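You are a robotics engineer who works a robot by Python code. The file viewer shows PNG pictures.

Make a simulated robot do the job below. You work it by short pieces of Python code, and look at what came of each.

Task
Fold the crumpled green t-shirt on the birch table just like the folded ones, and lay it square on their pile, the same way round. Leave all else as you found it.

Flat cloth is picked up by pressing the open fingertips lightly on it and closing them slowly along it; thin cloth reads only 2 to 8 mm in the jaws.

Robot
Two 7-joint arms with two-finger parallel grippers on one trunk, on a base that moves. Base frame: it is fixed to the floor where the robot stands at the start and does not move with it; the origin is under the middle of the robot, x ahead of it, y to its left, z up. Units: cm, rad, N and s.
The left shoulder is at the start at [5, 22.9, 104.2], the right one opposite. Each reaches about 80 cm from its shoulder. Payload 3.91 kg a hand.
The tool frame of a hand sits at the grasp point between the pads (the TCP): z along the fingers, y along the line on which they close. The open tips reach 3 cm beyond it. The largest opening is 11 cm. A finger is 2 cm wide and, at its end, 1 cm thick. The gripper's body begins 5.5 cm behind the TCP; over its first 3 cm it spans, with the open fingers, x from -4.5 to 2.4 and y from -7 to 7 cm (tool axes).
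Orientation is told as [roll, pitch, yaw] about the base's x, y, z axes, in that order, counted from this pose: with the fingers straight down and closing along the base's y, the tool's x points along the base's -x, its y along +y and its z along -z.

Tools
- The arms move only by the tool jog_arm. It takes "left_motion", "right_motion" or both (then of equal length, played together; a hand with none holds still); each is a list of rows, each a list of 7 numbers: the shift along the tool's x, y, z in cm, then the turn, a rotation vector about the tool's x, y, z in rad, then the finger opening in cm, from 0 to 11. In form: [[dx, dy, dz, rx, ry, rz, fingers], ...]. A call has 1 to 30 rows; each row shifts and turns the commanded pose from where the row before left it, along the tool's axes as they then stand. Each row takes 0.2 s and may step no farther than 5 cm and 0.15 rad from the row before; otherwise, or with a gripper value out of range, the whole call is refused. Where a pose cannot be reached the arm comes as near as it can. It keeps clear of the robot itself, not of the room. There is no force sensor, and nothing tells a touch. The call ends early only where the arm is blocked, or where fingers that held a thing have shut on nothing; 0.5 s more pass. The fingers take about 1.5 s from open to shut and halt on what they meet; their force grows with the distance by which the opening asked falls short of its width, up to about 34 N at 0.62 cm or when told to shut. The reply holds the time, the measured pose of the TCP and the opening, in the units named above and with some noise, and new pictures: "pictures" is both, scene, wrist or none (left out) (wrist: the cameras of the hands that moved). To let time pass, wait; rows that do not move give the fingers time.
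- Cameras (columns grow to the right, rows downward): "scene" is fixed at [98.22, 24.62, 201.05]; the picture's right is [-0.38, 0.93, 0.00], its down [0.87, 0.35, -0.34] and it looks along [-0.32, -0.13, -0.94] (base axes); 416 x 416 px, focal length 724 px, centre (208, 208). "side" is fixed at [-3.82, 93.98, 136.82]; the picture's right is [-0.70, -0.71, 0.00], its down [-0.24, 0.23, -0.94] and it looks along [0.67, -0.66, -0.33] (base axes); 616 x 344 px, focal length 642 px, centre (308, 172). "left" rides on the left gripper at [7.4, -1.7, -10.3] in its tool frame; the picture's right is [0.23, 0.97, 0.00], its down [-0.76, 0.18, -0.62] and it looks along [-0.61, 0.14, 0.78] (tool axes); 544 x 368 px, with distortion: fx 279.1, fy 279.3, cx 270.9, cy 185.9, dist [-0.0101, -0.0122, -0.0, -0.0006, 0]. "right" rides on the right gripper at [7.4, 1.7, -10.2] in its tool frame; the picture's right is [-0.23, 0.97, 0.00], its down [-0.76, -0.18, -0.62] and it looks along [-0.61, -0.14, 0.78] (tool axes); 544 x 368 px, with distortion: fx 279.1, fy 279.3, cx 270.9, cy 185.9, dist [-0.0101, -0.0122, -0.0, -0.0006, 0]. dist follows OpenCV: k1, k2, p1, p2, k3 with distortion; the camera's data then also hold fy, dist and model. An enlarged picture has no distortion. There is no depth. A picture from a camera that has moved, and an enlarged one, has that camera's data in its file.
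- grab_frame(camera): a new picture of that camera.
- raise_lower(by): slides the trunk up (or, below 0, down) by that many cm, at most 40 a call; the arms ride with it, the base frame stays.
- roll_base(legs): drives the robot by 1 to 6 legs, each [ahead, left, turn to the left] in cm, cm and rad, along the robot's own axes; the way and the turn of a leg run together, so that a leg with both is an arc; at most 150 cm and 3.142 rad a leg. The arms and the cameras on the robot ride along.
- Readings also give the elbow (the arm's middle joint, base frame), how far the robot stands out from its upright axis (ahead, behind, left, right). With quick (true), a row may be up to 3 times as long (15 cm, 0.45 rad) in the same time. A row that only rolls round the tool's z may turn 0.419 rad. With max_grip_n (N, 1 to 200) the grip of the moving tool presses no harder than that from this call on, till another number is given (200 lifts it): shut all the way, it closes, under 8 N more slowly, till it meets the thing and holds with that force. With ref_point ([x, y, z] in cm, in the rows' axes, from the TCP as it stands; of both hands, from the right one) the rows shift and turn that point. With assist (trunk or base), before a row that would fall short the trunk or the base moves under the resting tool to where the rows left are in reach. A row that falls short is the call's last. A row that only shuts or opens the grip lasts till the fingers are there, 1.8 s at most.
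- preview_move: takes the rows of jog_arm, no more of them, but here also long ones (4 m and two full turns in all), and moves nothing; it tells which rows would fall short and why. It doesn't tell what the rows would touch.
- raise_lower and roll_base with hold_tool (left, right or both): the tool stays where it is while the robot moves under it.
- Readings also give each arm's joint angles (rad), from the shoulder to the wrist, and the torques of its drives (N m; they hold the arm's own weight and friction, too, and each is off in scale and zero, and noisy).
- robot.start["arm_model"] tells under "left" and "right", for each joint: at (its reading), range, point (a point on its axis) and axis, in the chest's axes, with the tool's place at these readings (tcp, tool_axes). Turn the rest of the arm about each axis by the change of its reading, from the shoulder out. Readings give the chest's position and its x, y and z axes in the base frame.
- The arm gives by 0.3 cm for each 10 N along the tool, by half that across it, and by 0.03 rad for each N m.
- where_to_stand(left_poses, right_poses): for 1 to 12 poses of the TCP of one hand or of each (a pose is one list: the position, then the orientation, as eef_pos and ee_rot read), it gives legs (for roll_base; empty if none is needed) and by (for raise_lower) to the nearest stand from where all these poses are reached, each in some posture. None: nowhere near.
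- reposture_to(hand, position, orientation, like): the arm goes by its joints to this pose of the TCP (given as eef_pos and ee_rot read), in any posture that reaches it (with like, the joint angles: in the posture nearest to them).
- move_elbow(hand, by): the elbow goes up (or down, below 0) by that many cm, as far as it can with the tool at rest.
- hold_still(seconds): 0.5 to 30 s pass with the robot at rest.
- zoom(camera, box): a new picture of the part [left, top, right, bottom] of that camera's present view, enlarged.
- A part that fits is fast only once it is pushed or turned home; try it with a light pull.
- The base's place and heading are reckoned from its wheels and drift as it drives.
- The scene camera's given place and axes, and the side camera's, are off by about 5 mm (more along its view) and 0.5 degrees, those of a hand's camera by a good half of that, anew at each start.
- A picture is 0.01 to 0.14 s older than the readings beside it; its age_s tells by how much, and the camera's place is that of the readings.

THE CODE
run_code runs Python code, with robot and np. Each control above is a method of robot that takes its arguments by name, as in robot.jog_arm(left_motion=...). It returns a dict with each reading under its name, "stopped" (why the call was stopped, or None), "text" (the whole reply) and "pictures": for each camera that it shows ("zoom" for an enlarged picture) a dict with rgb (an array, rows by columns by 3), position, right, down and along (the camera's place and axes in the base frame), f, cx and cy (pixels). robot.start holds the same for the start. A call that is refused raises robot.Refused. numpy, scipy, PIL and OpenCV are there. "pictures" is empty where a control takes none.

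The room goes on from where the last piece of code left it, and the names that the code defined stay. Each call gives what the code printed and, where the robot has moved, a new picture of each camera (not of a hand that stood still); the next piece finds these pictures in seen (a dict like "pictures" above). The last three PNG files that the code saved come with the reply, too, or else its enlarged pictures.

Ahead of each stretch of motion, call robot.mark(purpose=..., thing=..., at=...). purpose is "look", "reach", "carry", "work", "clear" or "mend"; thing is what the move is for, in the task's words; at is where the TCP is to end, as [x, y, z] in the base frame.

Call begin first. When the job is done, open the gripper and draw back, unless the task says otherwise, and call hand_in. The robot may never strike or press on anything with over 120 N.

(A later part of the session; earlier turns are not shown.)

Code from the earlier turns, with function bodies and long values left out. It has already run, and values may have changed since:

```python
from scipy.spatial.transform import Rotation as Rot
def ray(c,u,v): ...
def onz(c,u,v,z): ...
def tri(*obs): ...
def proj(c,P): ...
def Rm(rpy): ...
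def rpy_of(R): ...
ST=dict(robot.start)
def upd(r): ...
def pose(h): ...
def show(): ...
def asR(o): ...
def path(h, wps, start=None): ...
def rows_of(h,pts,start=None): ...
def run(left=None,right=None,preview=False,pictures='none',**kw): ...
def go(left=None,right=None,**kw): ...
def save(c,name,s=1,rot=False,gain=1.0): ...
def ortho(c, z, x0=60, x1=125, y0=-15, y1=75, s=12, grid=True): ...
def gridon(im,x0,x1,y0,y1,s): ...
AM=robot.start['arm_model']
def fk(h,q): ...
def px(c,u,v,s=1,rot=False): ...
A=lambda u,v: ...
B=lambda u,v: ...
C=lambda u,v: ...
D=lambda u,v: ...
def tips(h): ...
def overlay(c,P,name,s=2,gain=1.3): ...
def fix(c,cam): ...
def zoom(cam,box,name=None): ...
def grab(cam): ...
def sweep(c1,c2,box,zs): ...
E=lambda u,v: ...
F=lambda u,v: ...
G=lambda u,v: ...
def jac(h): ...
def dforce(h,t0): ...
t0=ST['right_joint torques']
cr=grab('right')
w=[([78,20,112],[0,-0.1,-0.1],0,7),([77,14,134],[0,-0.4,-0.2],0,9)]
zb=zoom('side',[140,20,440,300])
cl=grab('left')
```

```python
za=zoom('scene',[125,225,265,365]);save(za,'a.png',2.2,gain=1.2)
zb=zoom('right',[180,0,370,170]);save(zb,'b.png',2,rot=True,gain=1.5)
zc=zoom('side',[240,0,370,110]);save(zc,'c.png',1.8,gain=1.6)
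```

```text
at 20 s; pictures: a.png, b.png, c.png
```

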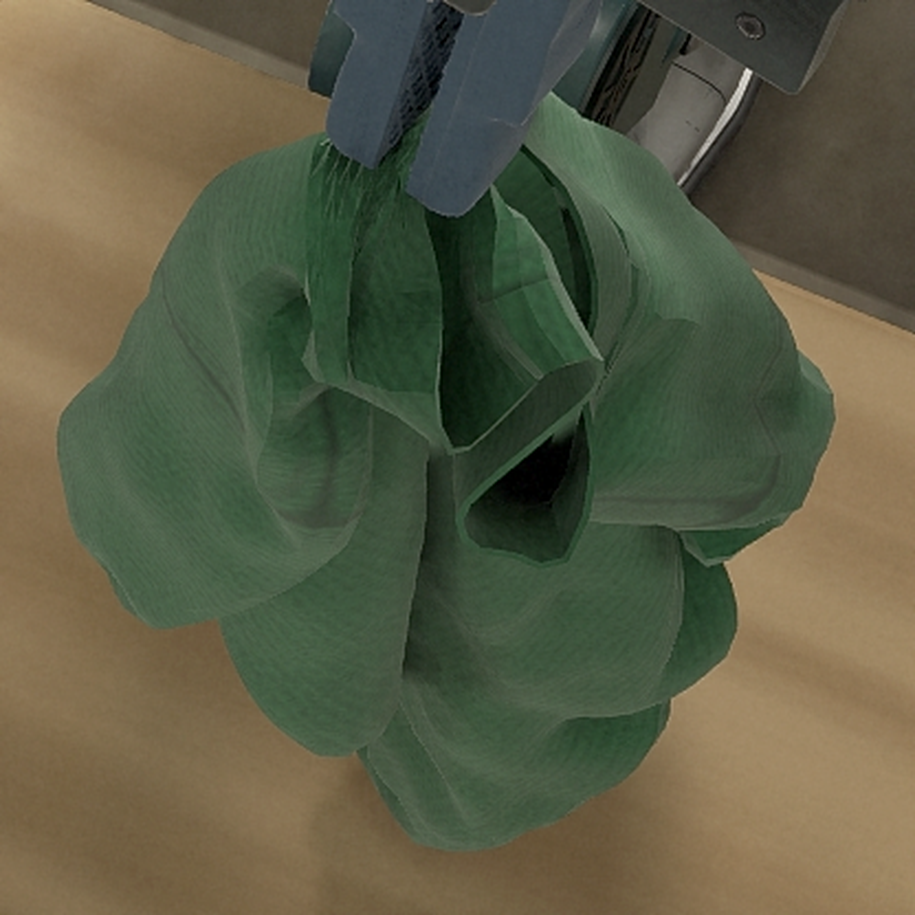

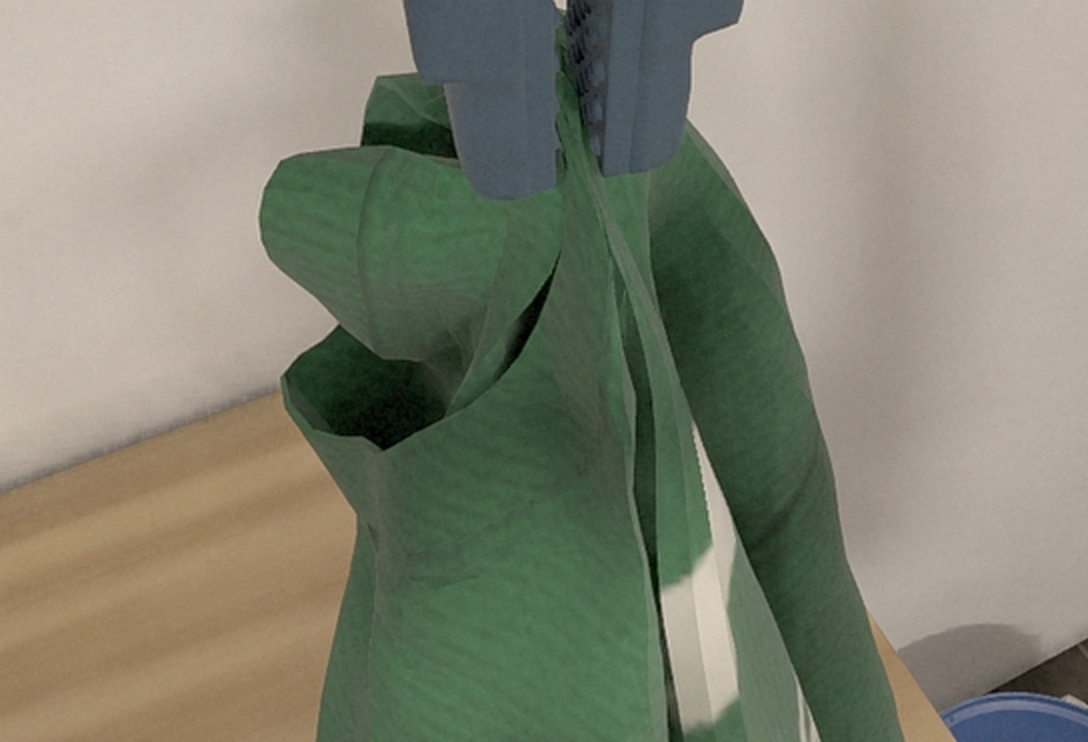

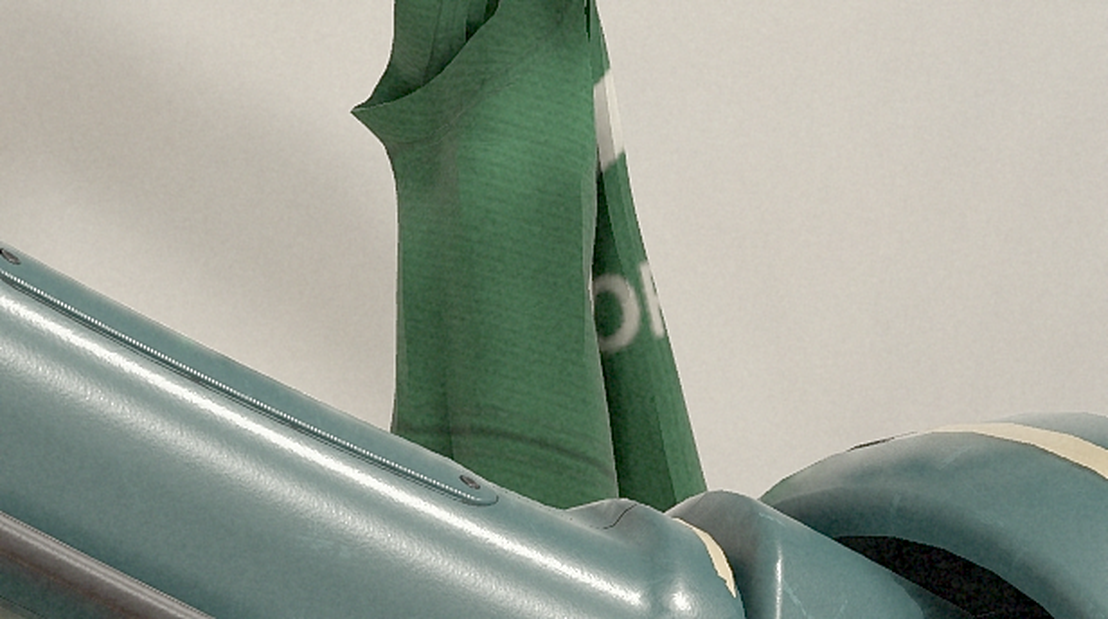

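```python
za=zoom('scene',[190,250,262,322]);save(za,'a.png',2.2,gain=1.3)
zb=zoom('right',[200,0,345,100]);save(zb,'b.png',2,rot=True,gain=1.6)
zc=zoom('side',[262,0,342,90]);save(zc,'c.png',1.8,gain=1.7)
```

```text
at 20 s; pictures: a.png, b.png, c.png
```

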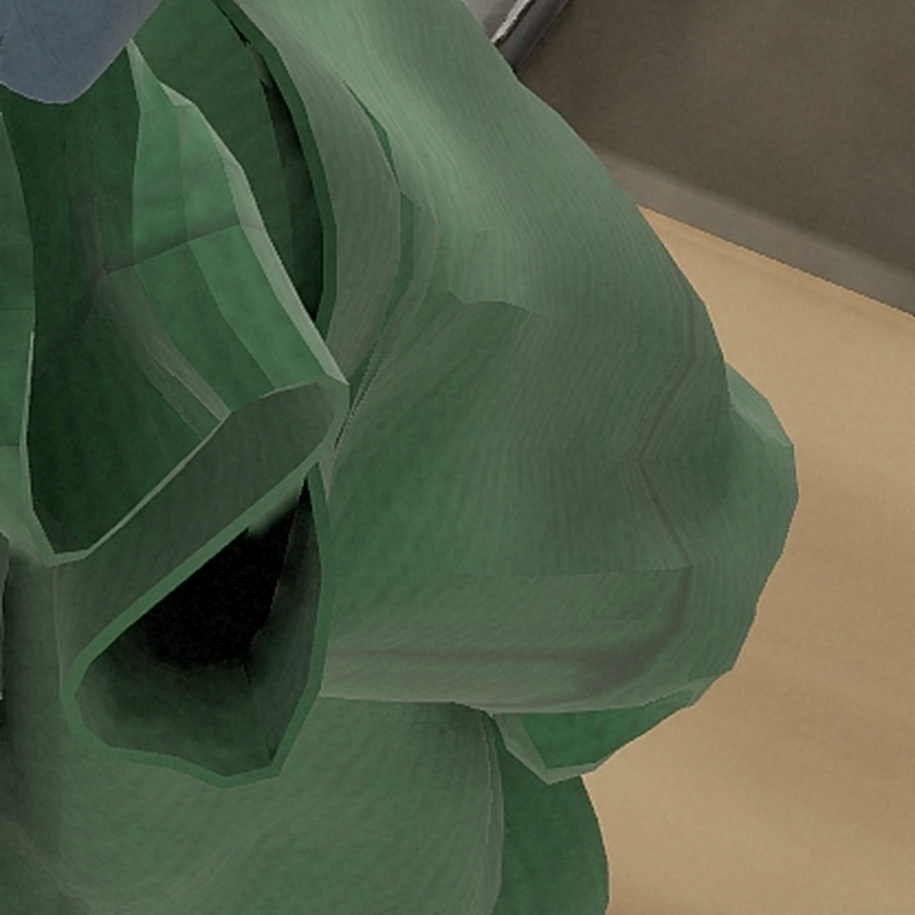

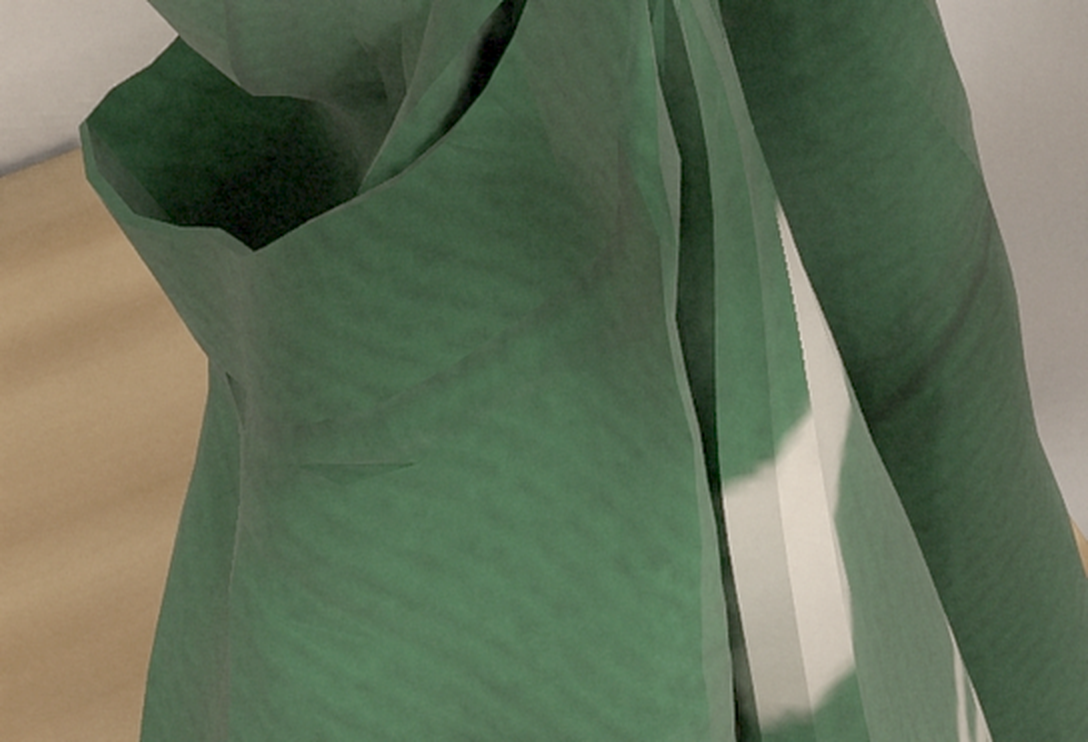

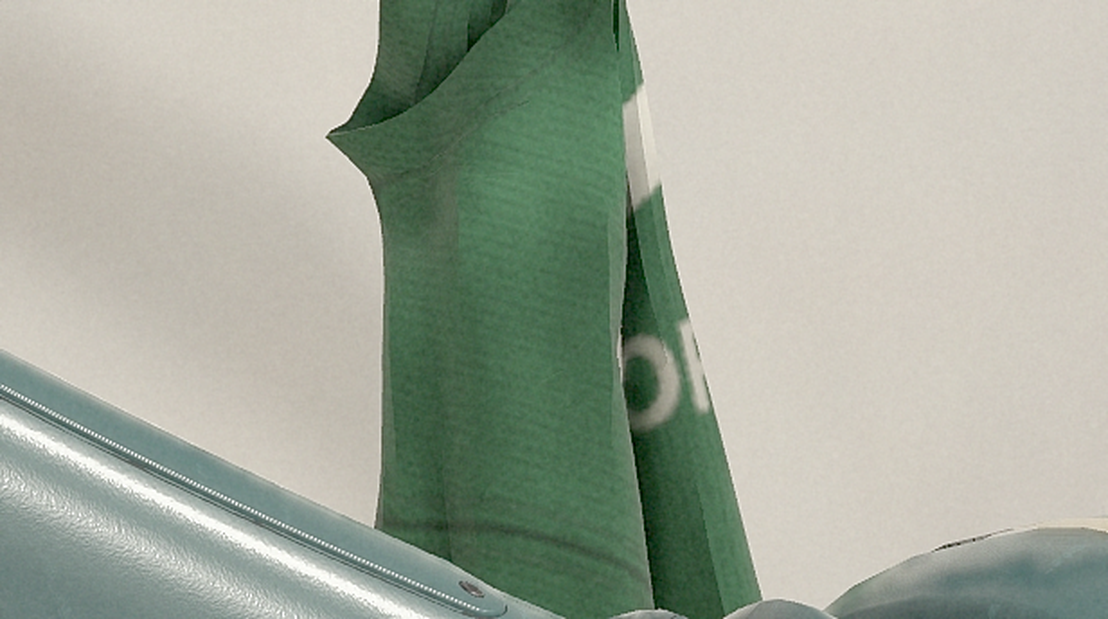

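```python
A=lambda u,v:px(za,u,v,2.2);B=lambda u,v:px(zb,u,v,2,True);C=lambda u,v:px(zc,u,v,1.8)
print('tip',tri(A(270,772),C(328,134)),tri(A(270,772),B(85,130)))
p,_=tri(A(640,668),C(450,527));print('sh/armhole',p,_)
for n,(u,v) in dict(a=(600,705),b=(690,568),c=(643,458),d=(695,320)).items(): print(n,onz(*A(u,v),p[2]).round(1))
def frame(z,x):
    z=np.array(z,float);z/=np.linalg.norm(z);x=np.array(x,float);x-=z*(x@z);x/=np.linalg.norm(x);return np.stack([x,np.cross(z,x),z],1)
from scipy.optimize import least_squares
def ik(h,P,R,q0=None,chest=None,head=None,w=0.02):
    chest=np.array(ST['chest position'] if chest is None else chest);head=ST['robot x, y, heading'][2] if head is None else head
    Rz=Rot.from_euler('z',head).as_matrix();Pc=Rz.T@(np.array(P)-chest);Rc=Rz.T@asR(R)
    q0=np.array(ST[h+'_joint angles'] if q0 is None else q0);rg=np.array(AM[h]['range']);q0=np.clip(q0,rg[:,0]+.04,rg[:,1]-.04)
    def f(q):
        p,r,_=fk(h,q);return np.r_[(p-Pc)/5,Rot.from_matrix(r@Rc.T).as_rotvec()*3,w*(q-q0)]
    s=least_squares(f,q0,bounds=(rg[:,0]+.03,rg[:,1]-.03));e=f(s.x);pts=fk(h,s.x)[2]
    return s.x.round(2),round(float(np.linalg.norm(e[:3])*5),1),round(float(np.linalg.norm(e[3:6])/3),2),(Rz@pts[3]+chest).round(0)
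for zdir in ([0,-1,-.5],[-.3,-1,-.5],[-.5,-1,-.7]):
  for x in ([0,0,1],[0,0,-1]):
    print(zdir,x,ik('left',p,frame(zdir,x)))
```

```text
tip (array([ 81.72,  18.46, 124.27]), [0.22, 0.22]) (array([ 81.98,  18.28, 124.72]), [0.39, 0.39])
sh/armhole [ 76.98  19.96 114.91] [1.11, 1.11]
a [ 78.2  20.6 114.9]
b [ 76.7  20.9 114.9]
c [ 75.8  20.1 114.9]
d [ 74.4  20.  114.9]
[0, -1, -0.5] [0, 0, 1] (array([-1.02,  2.32,  1.18,  1.9 ,  2.83, -0.66,  2.08]), 0.0, 0.0, array([ 59.,  61., 125.]))
[0, -1, -0.5] [0, 0, -1] (array([-1.12,  2.3 ,  1.31,  1.9 ,  2.69, -0.69, -0.95]), 0.0, 0.0, array([ 60.,  62., 123.]))
[-0.3, -1, -0.5] [0, 0, 1] (array([-1.12,  2.4 ,  1.3 ,  1.72,  2.83, -0.97,  1.94]), 0.3, 0.08, array([ 62.,  59., 124.]))
[-0.3, -1, -0.5] [0, 0, -1] (array([-1.12,  2.4 ,  1.3 ,  1.72,  2.83, -0.97, -1.2 ]), 0.3, 0.08, array([ 62.,  59., 124.]))
[-0.5, -1, -0.7] [0, 0, 1] (array([-1.12,  2.51,  1.3 ,  1.58,  2.83, -1.19,  1.84]), 0.2, 0.06, array([ 63.,  57., 125.]))
[-0.5, -1, -0.7] [0, 0, -1] (array([-1.12,  2.51,  1.3 ,  1.58,  2.83, -1.19, -1.3 ]), 0.2, 0.06, array([ 63.,  57., 125.]))
at 20 s; pictures: none, as the robot has not moved
```

```python
rng=np.random.default_rng(0)
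def ik_all(h,P,R,n=40,**kw):
    rg=np.array(AM[h]['range']);out=[]
    for i in range(n):
        q,e,a,el=ik(h,P,R,rng.uniform(rg[:,0],rg[:,1]),w=0.005,**kw)
        if e<.2 and a<.02: out.append((round(float(np.min(np.minimum(q-rg[:,0],rg[:,1]-q))),2),q,el))
    out.sort(key=lambda t:-t[0]);return out
Zd=[-0.35,-0.87,-0.35]
for x in ([0,0,1],[0,0,-1]):
    print(x)
    for o in ik_all('left',[82,31,119],frame(Zd,x))[:8]: print(o)
print('vertical')
for o in ik_all('left',[90,30,86],Rm([0,0,0]))[:8]: print(o)
```

```text
[0, 0, 1]
(0.5, array([ 1.81,  0.79, -1.58,  1.3 , -0.26,  1.51, -1.34]), array([ 62.,  60., 120.]))
(0.48, array([ 1.73,  0.79, -1.44,  1.3 , -0.34,  1.53, -1.28]), array([ 63.,  60., 118.]))
(0.42, array([ 2.13,  0.72, -2.15,  1.29,  0.09,  1.49, -1.59]), array([ 61.,  59., 126.]))
(0.39, array([ 1.48,  0.73, -1.02,  1.3 , -0.59,  1.62, -1.11]), array([ 64.,  59., 113.]))
(0.38, array([ 1.45,  0.71, -0.97,  1.3 , -0.62,  1.63, -1.08]), array([ 64.,  59., 112.]))
(0.37, array([ 1.43,  0.7 , -0.92,  1.3 , -0.65,  1.64, -1.07]), array([ 64.,  59., 112.]))
(0.36, array([ 1.41,  0.69, -0.89,  1.3 , -0.67,  1.65, -1.05]), array([ 64.,  58., 111.]))
(0.35, array([ 1.41,  0.69, -0.88,  1.3 , -0.68,  1.66, -1.05]), array([ 64.,  58., 111.]))
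[0, 0, -1]
(0.51, array([ 1.86,  0.79, -1.66,  1.29, -0.21,  1.5 ,  1.77]), array([ 62.,  60., 120.]))
(0.51, array([ 1.9 ,  0.79, -1.73,  1.29, -0.17,  1.5 ,  1.74]), array([ 62.,  60., 121.]))
(0.51, array([ 1.88,  0.79, -1.69,  1.29, -0.19,  1.5 ,  1.76]), array([ 62.,  60., 121.]))
(0.48, array([ 1.72,  0.79, -1.44,  1.29, -0.34,  1.53,  1.87]), array([ 63.,  60., 118.]))
(0.47, array([ 1.67,  0.78, -1.35,  1.29, -0.39,  1.54,  1.9 ]), array([ 63.,  60., 117.]))
(0.4, array([ 1.49,  0.73, -1.03,  1.29, -0.58,  1.61,  2.03]), array([ 64.,  59., 113.]))
(0.4, array([ 1.49,  0.73, -1.03,  1.29, -0.59,  1.61,  2.03]), array([ 64.,  59., 113.]))
(0.32, array([ 1.36,  0.66, -0.79,  1.29, -0.74,  1.69,  2.13]), array([ 65.,  58., 110.]))
vertical
(0.68, array([ 1.56,  0.39, -1.86,  1.22, -1.48,  1.29, -2.32]), array([ 69.,  50., 113.]))
(0.63, array([ 1.6 ,  0.38, -1.94,  1.22, -1.42,  1.25, -2.32]), array([ 69.,  49., 114.]))
(0.61, array([ 1.61,  0.38, -1.96,  1.22, -1.4 ,  1.24, -2.32]), array([ 69.,  49., 115.]))
(0.55, array([ 1.37,  0.42, -1.54,  1.22,  1.42, -1.46,  0.82]), array([ 68.,  50., 108.]))
(0.55, array([ 1.65,  0.36, -2.02,  1.22,  1.8 , -1.2 ,  0.81]), array([ 69.,  49., 115.]))
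(0.35, array([ 1.16,  0.37, -1.16,  1.22, -2.01,  1.66, -2.38]), array([ 67.,  49., 103.]))
(0.18, array([ 0.99,  0.26, -0.81,  1.22,  0.81, -1.83,  0.64]), array([66., 46., 99.]))
(0.16, array([ 0.97,  0.24, -0.77,  1.22, -2.37,  1.85, -2.52]), array([65., 46., 98.]))
at 20 s; pictures: none, as the robot has not moved
```

```python
def swing(h,q1):
    q0=np.array(ST[h+'_joint angles']);ch=np.array(ST['chest position'])
    for s in np.linspace(0,1,9):
        p,R,pts=fk(h,q0+(np.array(q1)-q0)*s);print(round(s,2),(p+ch).round(0),R[:,2].round(2),'wrist',(pts[5]+ch).round(0),'el',(pts[3]+ch).round(0))
RL=frame(Zd,[0,0,-1]);PL=[82.5,33,120]
q,e,a,el=ik('left',PL,RL,[1.86,.79,-1.66,1.29,-.21,1.5,1.77]);print(q,e,a,rpy_of(RL));swing('left',q)
```

```text
[ 1.87  0.8  -1.66  1.23 -0.21  1.57  1.77] 0.0 0.0 [ 0.         -1.21357965 -1.9532829 ]
0.0 [ 79.  54. 111.] [-0.01  0.   -1.  ] wrist [ 79.  54. 130.] el [ 51.  65. 129.]
0.12 [ 84.  67. 114.] [ 0.49  0.11 -0.87] wrist [ 74.  64. 130.] el [ 45.  68. 127.]
0.25 [ 86.  77. 117.] [ 0.79  0.24 -0.56] wrist [ 70.  72. 127.] el [ 41.  70. 123.]
0.38 [ 87.  81. 118.] [ 0.94  0.26 -0.2 ] wrist [ 69.  76. 122.] el [ 40.  71. 117.]
0.5 [ 91.  78. 120.] [0.98 0.1  0.15] wrist [ 72.  76. 117.] el [ 43.  71. 113.]
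0.62 [ 94.  67. 122.] [ 0.87 -0.25  0.42] wrist [ 77.  72. 114.] el [ 47.  70. 110.]
0.75 [ 93.  52. 125.] [ 0.54 -0.69  0.48] wrist [ 83.  66. 115.] el [ 53.  68. 111.]
0.88 [ 88.  39. 124.] [ 0.06 -0.98  0.2 ] wrist [ 87.  58. 120.] el [ 58.  65. 114.]
1.0 [ 82.  34. 120.] [-0.33 -0.88 -0.35] wrist [ 89.  50. 127.] el [ 61.  61. 121.]
at 20 s; pictures: none, as the robot has not moved
```

```python
robot.mark(purpose='reach',thing='right shoulder of the green t-shirt',at=PL)
try:
    upd(robot.reposture_to(hand='left',position=PL,orientation=[float(x) for x in rpy_of(RL)],like=[float(x) for x in q]))
except robot.Refused as e: print('refused',e)
show()
cl=grab('left');save(cl,'a.png',2)
```

```text
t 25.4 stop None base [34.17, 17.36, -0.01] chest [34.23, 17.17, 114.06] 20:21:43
left [82.57, 33.0, 120.0] [-0.007, -1.211, -1.946] gap 10.98 q [1.922, 0.784, -1.747, 1.223, -0.157, 1.571, 1.737] el [61.6, 60.39, 121.7]
right [77.06, 14.07, 133.95] [-0.005, -0.396, -0.199] gap 0.42 q [2.508, 0.154, -1.662, 1.173, -1.107, 1.841, -1.927] el [57.5, -8.7, 138.91]
at 25 s; pictures: scene, left, side, a.png
```

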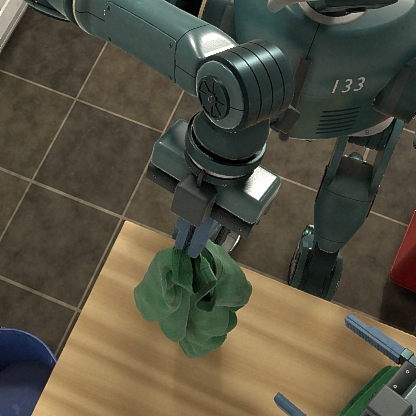

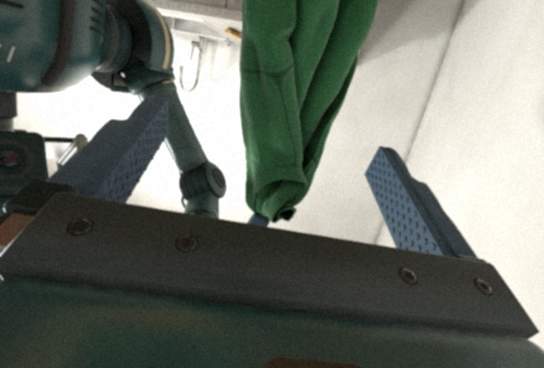

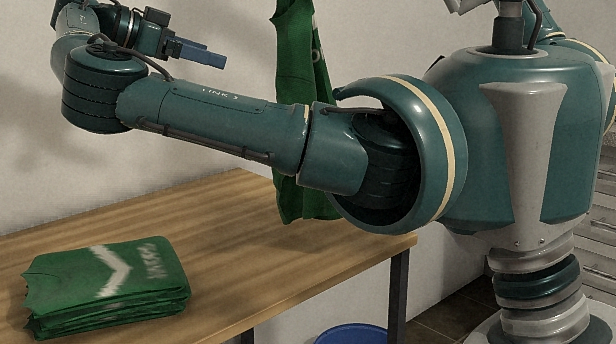

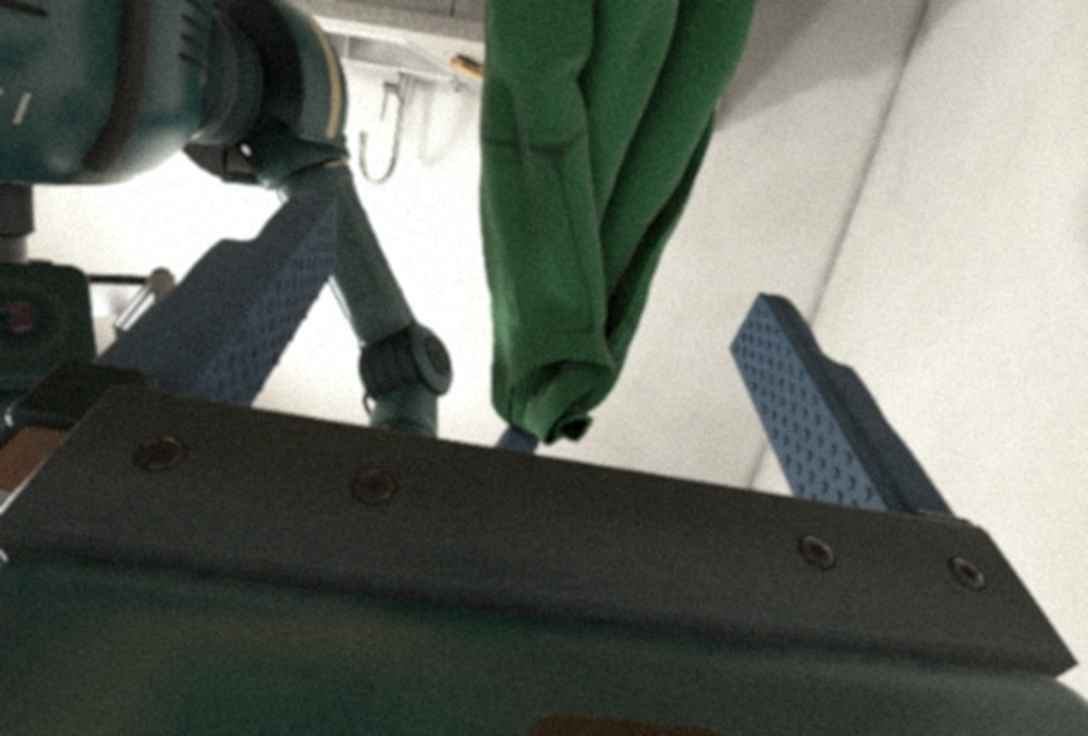

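```python
za=zoom('scene',[190,250,262,322]);save(za,'a.png',2.2,gain=1.3)
zb=zoom('left',[190,0,390,225]);save(zb,'b.png',2.2,rot=True,gain=1.5)
zc=zoom('side',[252,10,352,110]);save(zc,'c.png',1.8,gain=1.7)
```

```text
at 25 s; pictures: a.png, b.png, c.png
```

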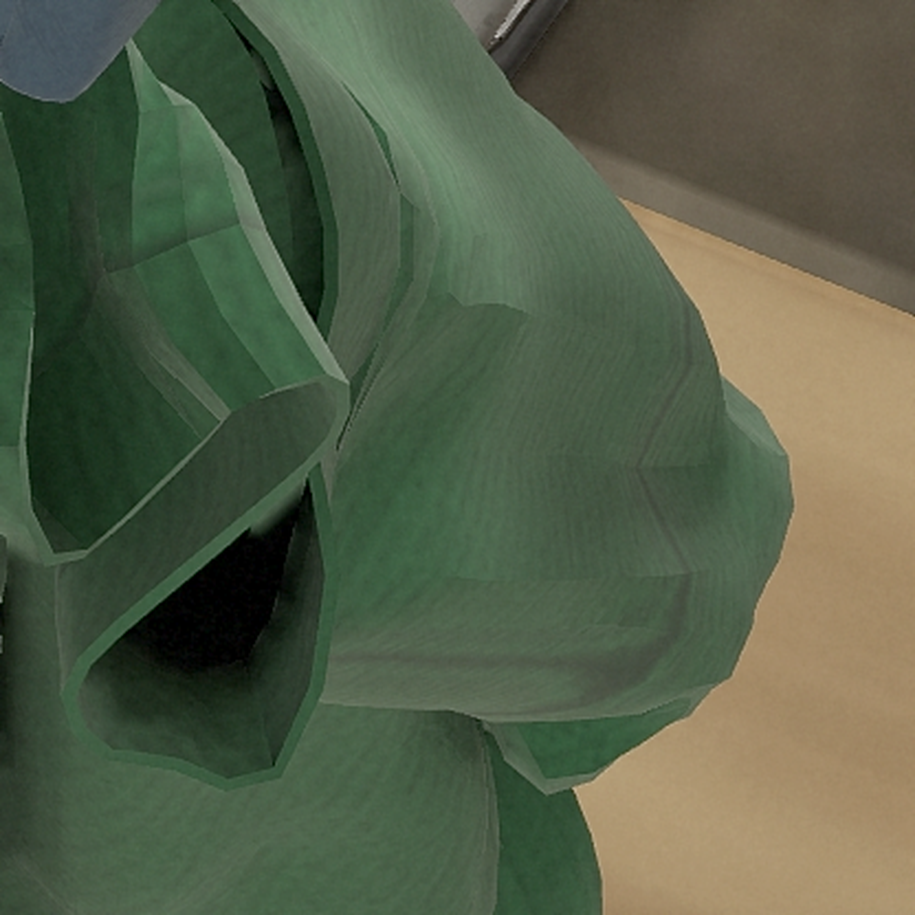

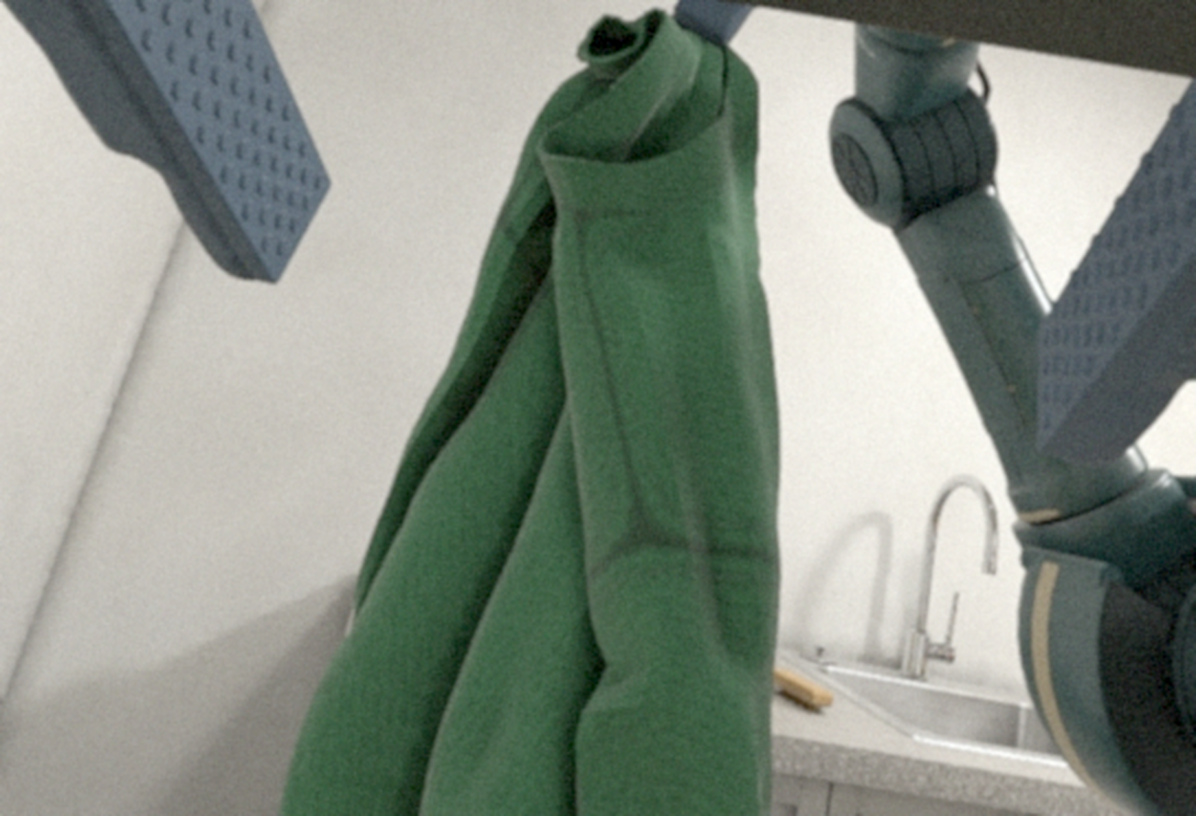

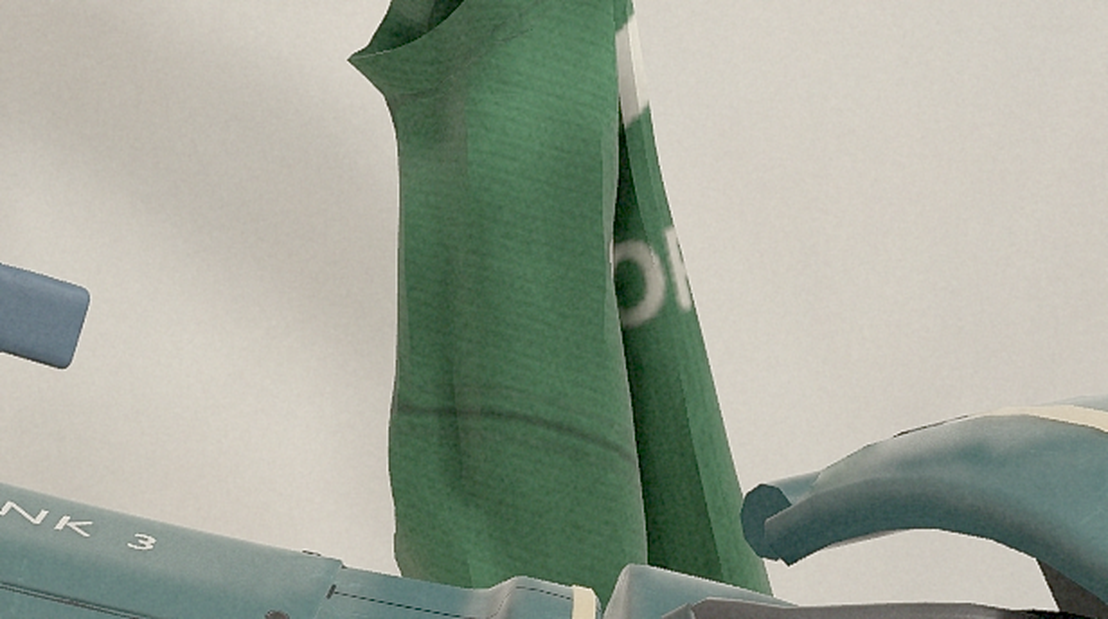

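```python
A=lambda u,v:px(za,u,v,2.2);B=lambda u,v:px(zb,u,v,2.2,True);C=lambda u,v:px(zc,u,v,1.8)
print('junction',tri(A(625,672),B(642,538)),tri(B(642,538),C(400,408)))
print('tip',tri(A(275,772),B(540,152)),tri(B(540,152),C(348,60)))
print('crease',tri(A(638,467),B(700,550)),tri(B(700,550),C(455,410)))
print('edge',tri(A(690,330),B(778,555)))
for zdir in ([-.6,-.7,-.35],[-.7,-.6,-.35],[-.7,-.6,-.6]):
    print(zdir,ik('left',[79,20.5,115.5],frame(zdir,[0,0,-1])))
```

```text
junction (array([ 78.01,  20.62, 114.85]), [0.19, 0.19]) (array([ 78.  ,  19.84, 114.92]), [0.17, 0.17])
tip (array([ 82.21,  18.57, 123.76]), [0.45, 0.45]) (array([ 82.57,  17.47, 124.05]), [0.1, 0.1])
crease (array([ 76.19,  19.97, 114.82]), [0.3, 0.3]) (array([ 76.3 ,  19.3 , 114.95]), [0.24, 0.24])
edge (array([ 74.49,  20.04, 115.03]), [0.01, 0.01])
[-0.6, -0.7, -0.35] (array([ 1.81,  0.49, -1.72,  1.23, -0.15,  1.56,  1.62]), 0.0, 0.0, array([ 67.,  53., 121.]))
[-0.7, -0.6, -0.35] (array([ 1.79,  0.39, -1.71,  1.09, -0.15,  1.74,  1.56]), 0.0, 0.0, array([ 68.,  50., 120.]))
[-0.7, -0.6, -0.6] (array([ 1.89,  0.38, -1.75,  1.12, -0.28,  1.72,  1.57]), 0.0, 0.0, array([ 68.,  49., 123.]))
at 25 s; pictures: none, as the robot has not moved
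```

```python
RL=frame([-.65,-.68,-.33],[0,0,-1]);d=RL[:,2];T=np.array([76.9,18.8,115.0])
robot.mark(purpose='reach',thing='right shoulder of the green t-shirt',at=list(T-3*d))
go(left=[(T-9*d,RL,5,5),(T-3*d,RL,5,4)]);show()
za=zoom('scene',[180,240,290,350]);save(za,'a.png',2,gain=1.3)
zb=zoom('left',[150,0,420,225]);save(zb,'b.png',2,rot=True,gain=1.5)
```

```text
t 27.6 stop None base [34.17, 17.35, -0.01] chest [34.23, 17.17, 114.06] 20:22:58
left [78.79, 20.82, 116.03] [0.003, -1.234, -2.34] gap 4.98 q [1.792, 0.468, -1.688, 1.185, -0.145, 1.634, 1.611] el [67.4, 52.01, 120.1]
right [77.07, 14.07, 133.96] [-0.005, -0.396, -0.199] gap 0.42 q [2.508, 0.154, -1.662, 1.173, -1.107, 1.841, -1.927] el [57.5, -8.7, 138.91]
at 28 s; pictures: scene, left, side, a.png, b.png
```

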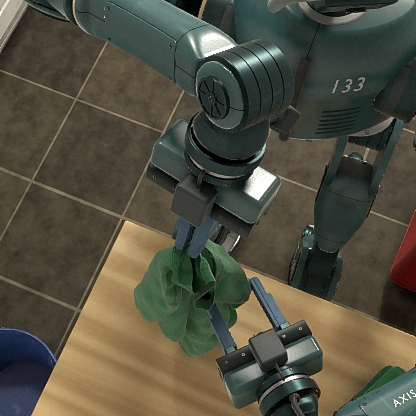

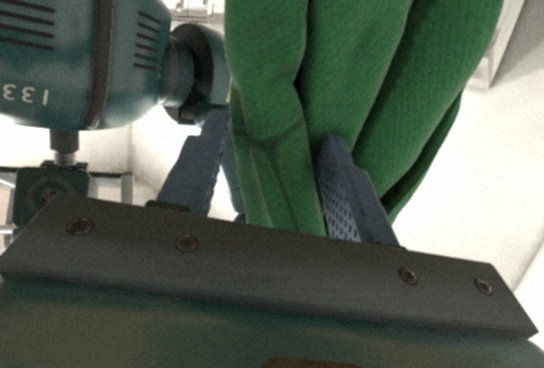

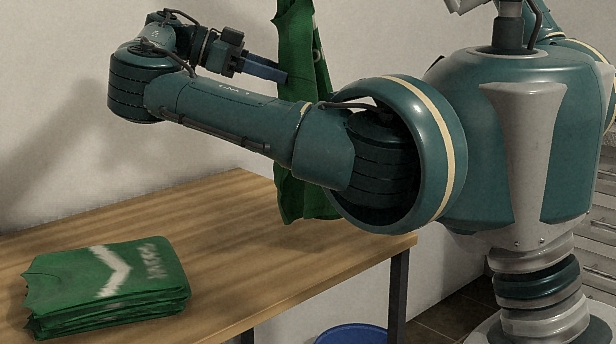

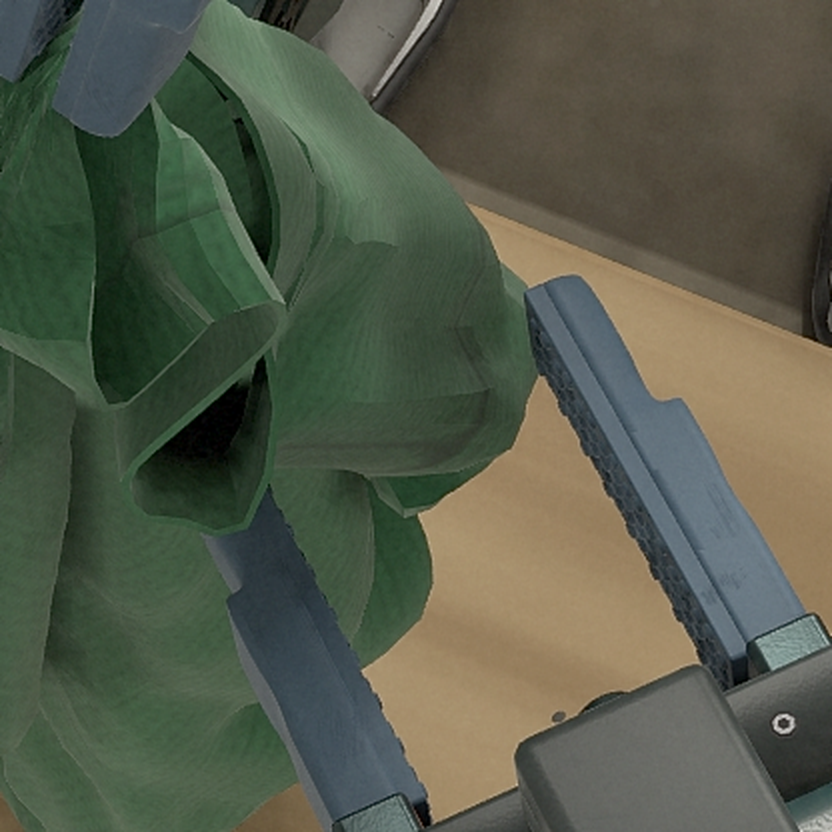

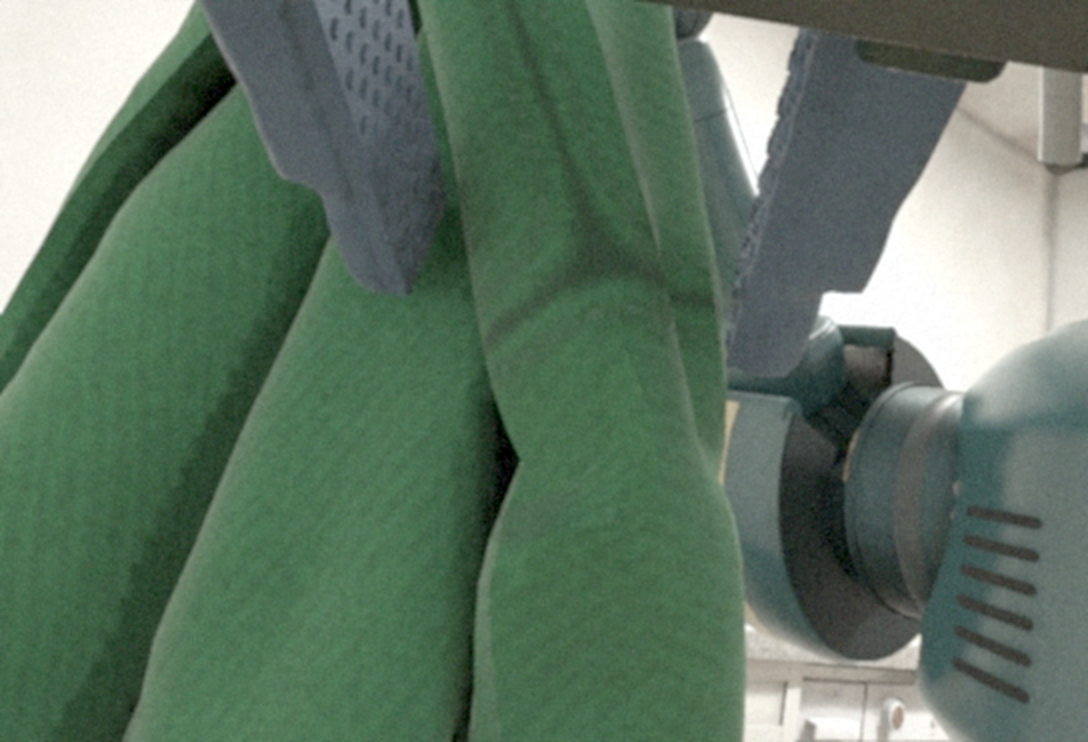

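```python
robot.mark(purpose='reach',thing='right shoulder of the green t-shirt',at=list(T-2.3*d))
go(left=[(T-2.5*d,RL,3,3),(T-2.2*d,RL,0,4),(None,None,0,1)]);show()
za=zoom('scene',[180,240,290,350]);save(za,'a.png',2,gain=1.3)
zb=zoom('left',[150,0,420,225]);save(zb,'b.png',2,rot=True,gain=1.5)
```

```text
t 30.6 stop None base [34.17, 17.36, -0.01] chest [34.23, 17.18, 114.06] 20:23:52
left [78.38, 20.29, 115.69] [0.003, -1.235, -2.333] gap 0.3 q [1.789, 0.473, -1.688, 1.215, -0.147, 1.602, 1.614] el [67.4, 52.11, 120.0]
right [77.07, 14.08, 133.96] [-0.005, -0.396, -0.199] gap 0.42 q [2.508, 0.154, -1.662, 1.173, -1.107, 1.841, -1.927] el [57.5, -8.7, 138.91]
at 31 s; pictures: scene, left, side, a.png, b.png
```

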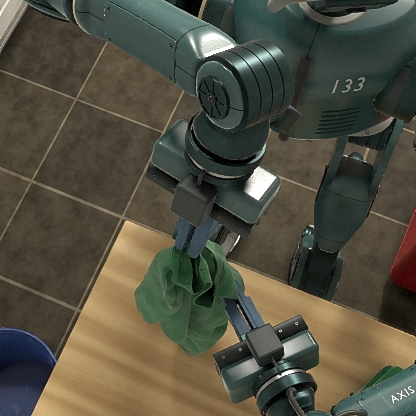

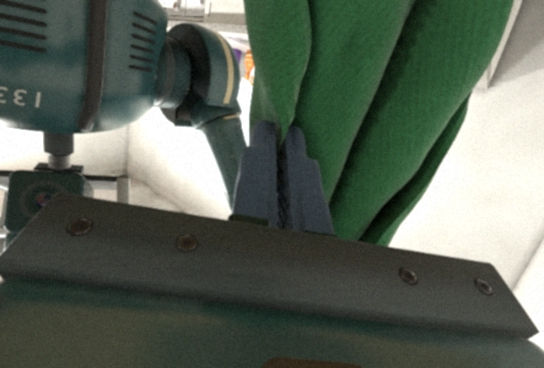

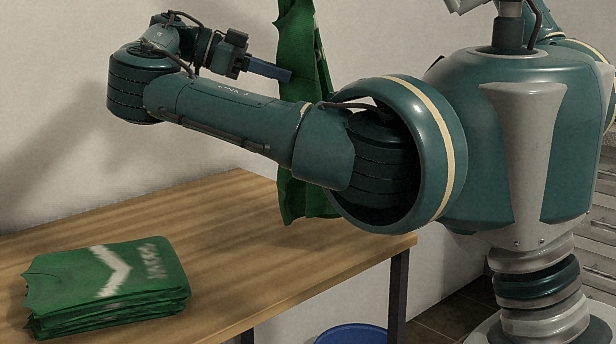

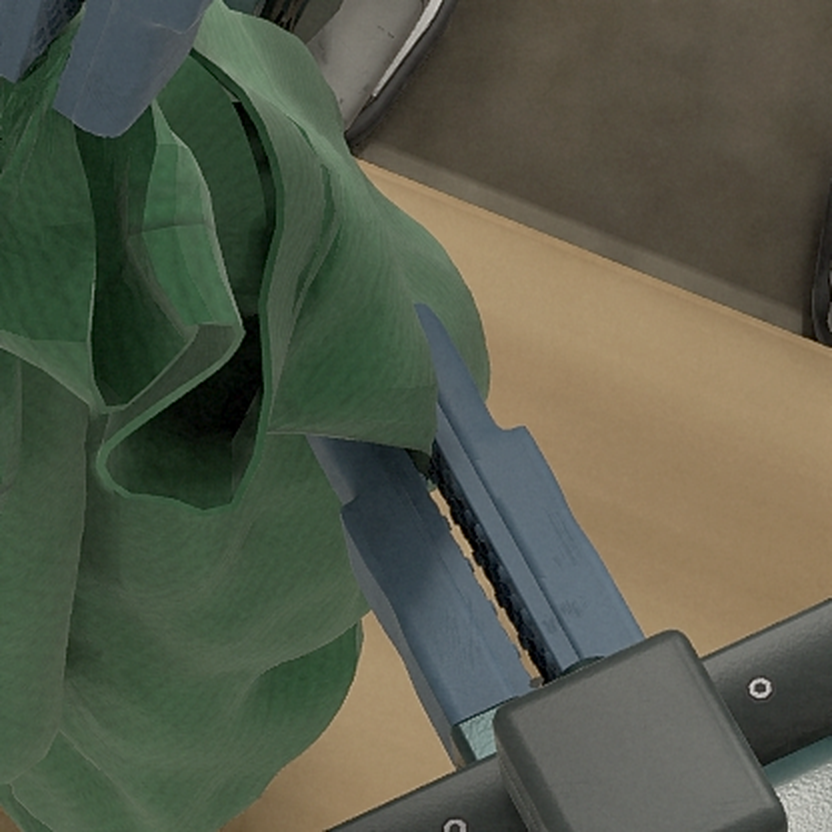

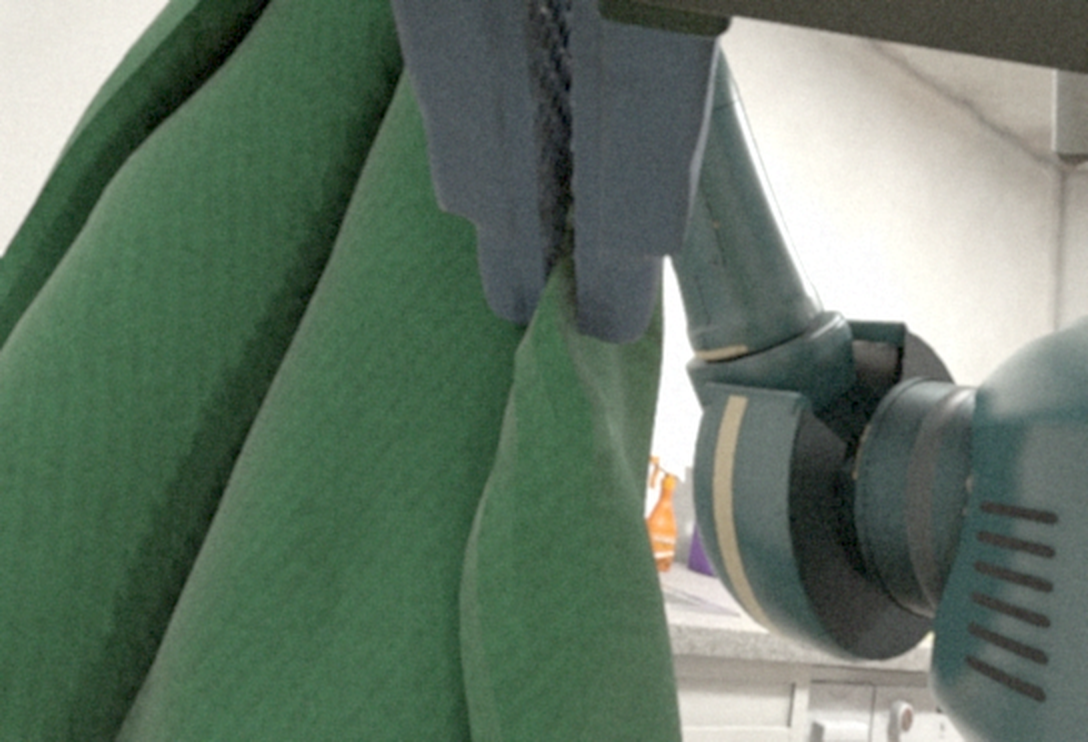

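```python
def tp(T,R): return np.array(T,float)-3*asR(R)[:,2]
RL1=frame([-.3,-.8,-.5],[0,0,-1]);RL2=frame([0.05,-.75,-.65],[0,0,-1])
RR1=frame([.35,.35,-.85],[-1,0,0]);RR2=frame([.3,.7,-.65],[-1,.5,0])
wl=[(tp([77.5,26,124],RL1),RL1,0,6),(tp([78,27.5,131],RL2),RL2,0,4),(tp([78,24,138],RL2),RL2,0,4)]
wr=[(tp([78,10.5,131],RR1),RR1,0,6),(tp([78,9.5,129],RR2),RR2,0,4),(tp([78,10,126],RR2),RR2,0,4)]
r=go(left=wl,right=wr,preview=True)
print(ik('left',wl[-1][0],RL2),ik('right',wr[-1][0],RR2))
```

```text
every row is in reach
(array([ 2.5 ,  0.56, -1.83,  1.14, -0.34,  1.48,  2.45]), 0.0, 0.0, array([ 56.,  55., 136.])) (array([ 2.23,  0.85, -1.54,  1.77, -0.9 ,  1.12, -1.67]), 0.0, 0.0, array([ 56., -28., 128.]))
at 31 s; pictures: scene, side
```

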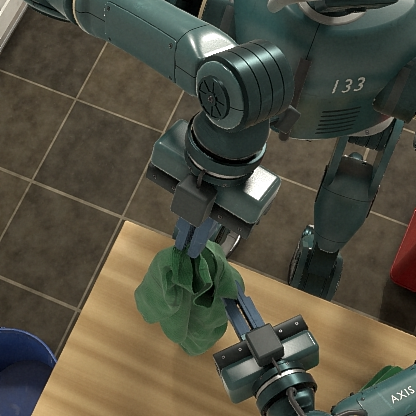

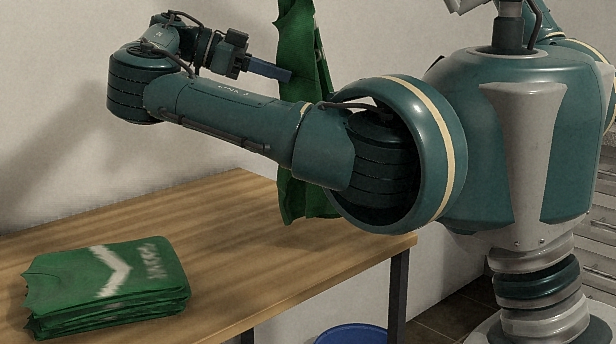

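```python
robot.mark(purpose='work',thing='green t-shirt: spread its top edge',at=list(wl[-1][0]))
go(left=wl,right=wr);show()
za=zoom('scene',[100,190,340,400]);save(za,'a.png',2,gain=1.2)
zb=zoom('side',[200,0,440,260]);save(zb,'b.png',2,gain=1.5)
```

```text
Traceback (most recent call last):
  File "code29", line 3, in <module>
    go(left=wl,right=wr);show()
    ~~^^^^^^^^^^^^^^^^^^
  File "code6", line 51, in go
    return run(None if left is None else path('left',left),None if right is None else path('right',right),**kw)
  File "code6", line 46, in run
    r=upd(robot.jog_arm(**{h+'_motion':rows[h][i:i+30] for h in rows},pictures=pictures if i+30>=n else 'none',**kw))
          ~~~~~~~~~~~~~^^^^^^^^^^^^^^^^^^^^^^^^^^^^^^^^^^^^^^^^^^^^^^^^^^^^^^^^^^^^^^^^^^^^^^^^^^^^^^^^^^^^^^^^^^^^^
Refused: row 7 steps farther than a row can; nothing moved
at 31 s; pictures: scene, side
```

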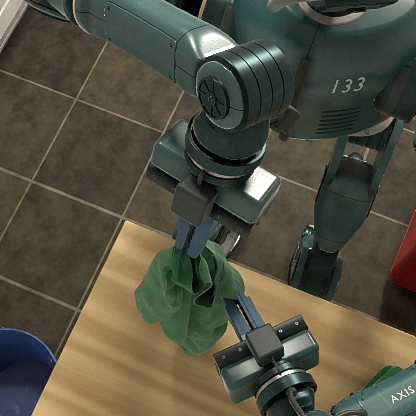

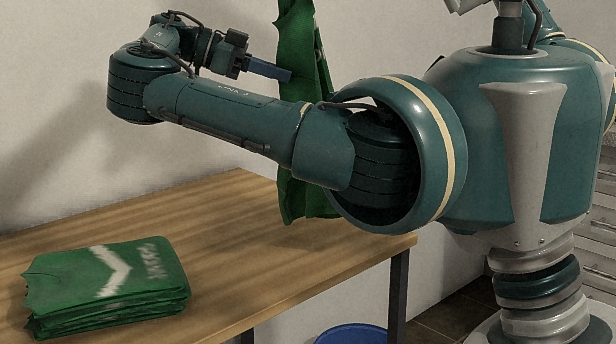

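```python
def need(h,wps):
    p,R=pose(h);out=[]
    for P,O,G,n in wps:
        P=p if P is None else np.array(P,float);Q=R if O is None else asR(O)
        out.append(max(n,int(np.ceil(np.linalg.norm(P-p)/4.9)),int(np.ceil(np.linalg.norm(Rot.from_matrix(R.T@Q).as_rotvec())/.147))));p,R=P,Q
    return out
def go(left=None,right=None,**kw):
    W={h:w for h,w in(('left',left),('right',right)) if w is not None};N={h:need(h,W[h]) for h in W}
    if len(W)==2 and len(left)==len(right): m=np.maximum(N['left'],N['right']);N={h:m for h in W}
    P={h:path(h,[(a,b,c,int(n)) for (a,b,c,_),n in zip(W[h],N[h])]) for h in W}
    return run(P.get('left'),P.get('right'),**kw)
go(left=wl,right=wr);show()
za=zoom('scene',[100,190,340,400]);save(za,'a.png',2,gain=1.2)
zb=zoom('side',[200,0,440,260]);save(zb,'b.png',2,gain=1.5)
```

```text
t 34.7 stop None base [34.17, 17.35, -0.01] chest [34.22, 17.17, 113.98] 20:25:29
left [77.78, 26.03, 139.57] [-0.005, -0.846, -1.503] gap 0.3 q [2.491, 0.557, -1.806, 1.14, -0.353, 1.489, 2.463] el [56.51, 54.58, 135.4]
right [77.0, 8.06, 128.29] [0.886, 0.031, -0.428] gap 0.3 q [2.176, 0.853, -1.466, 1.777, -0.932, 1.127, -1.637] el [56.7, -28.01, 126.61]
at 35 s; pictures: scene, right, left, side, a.png, b.png
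```

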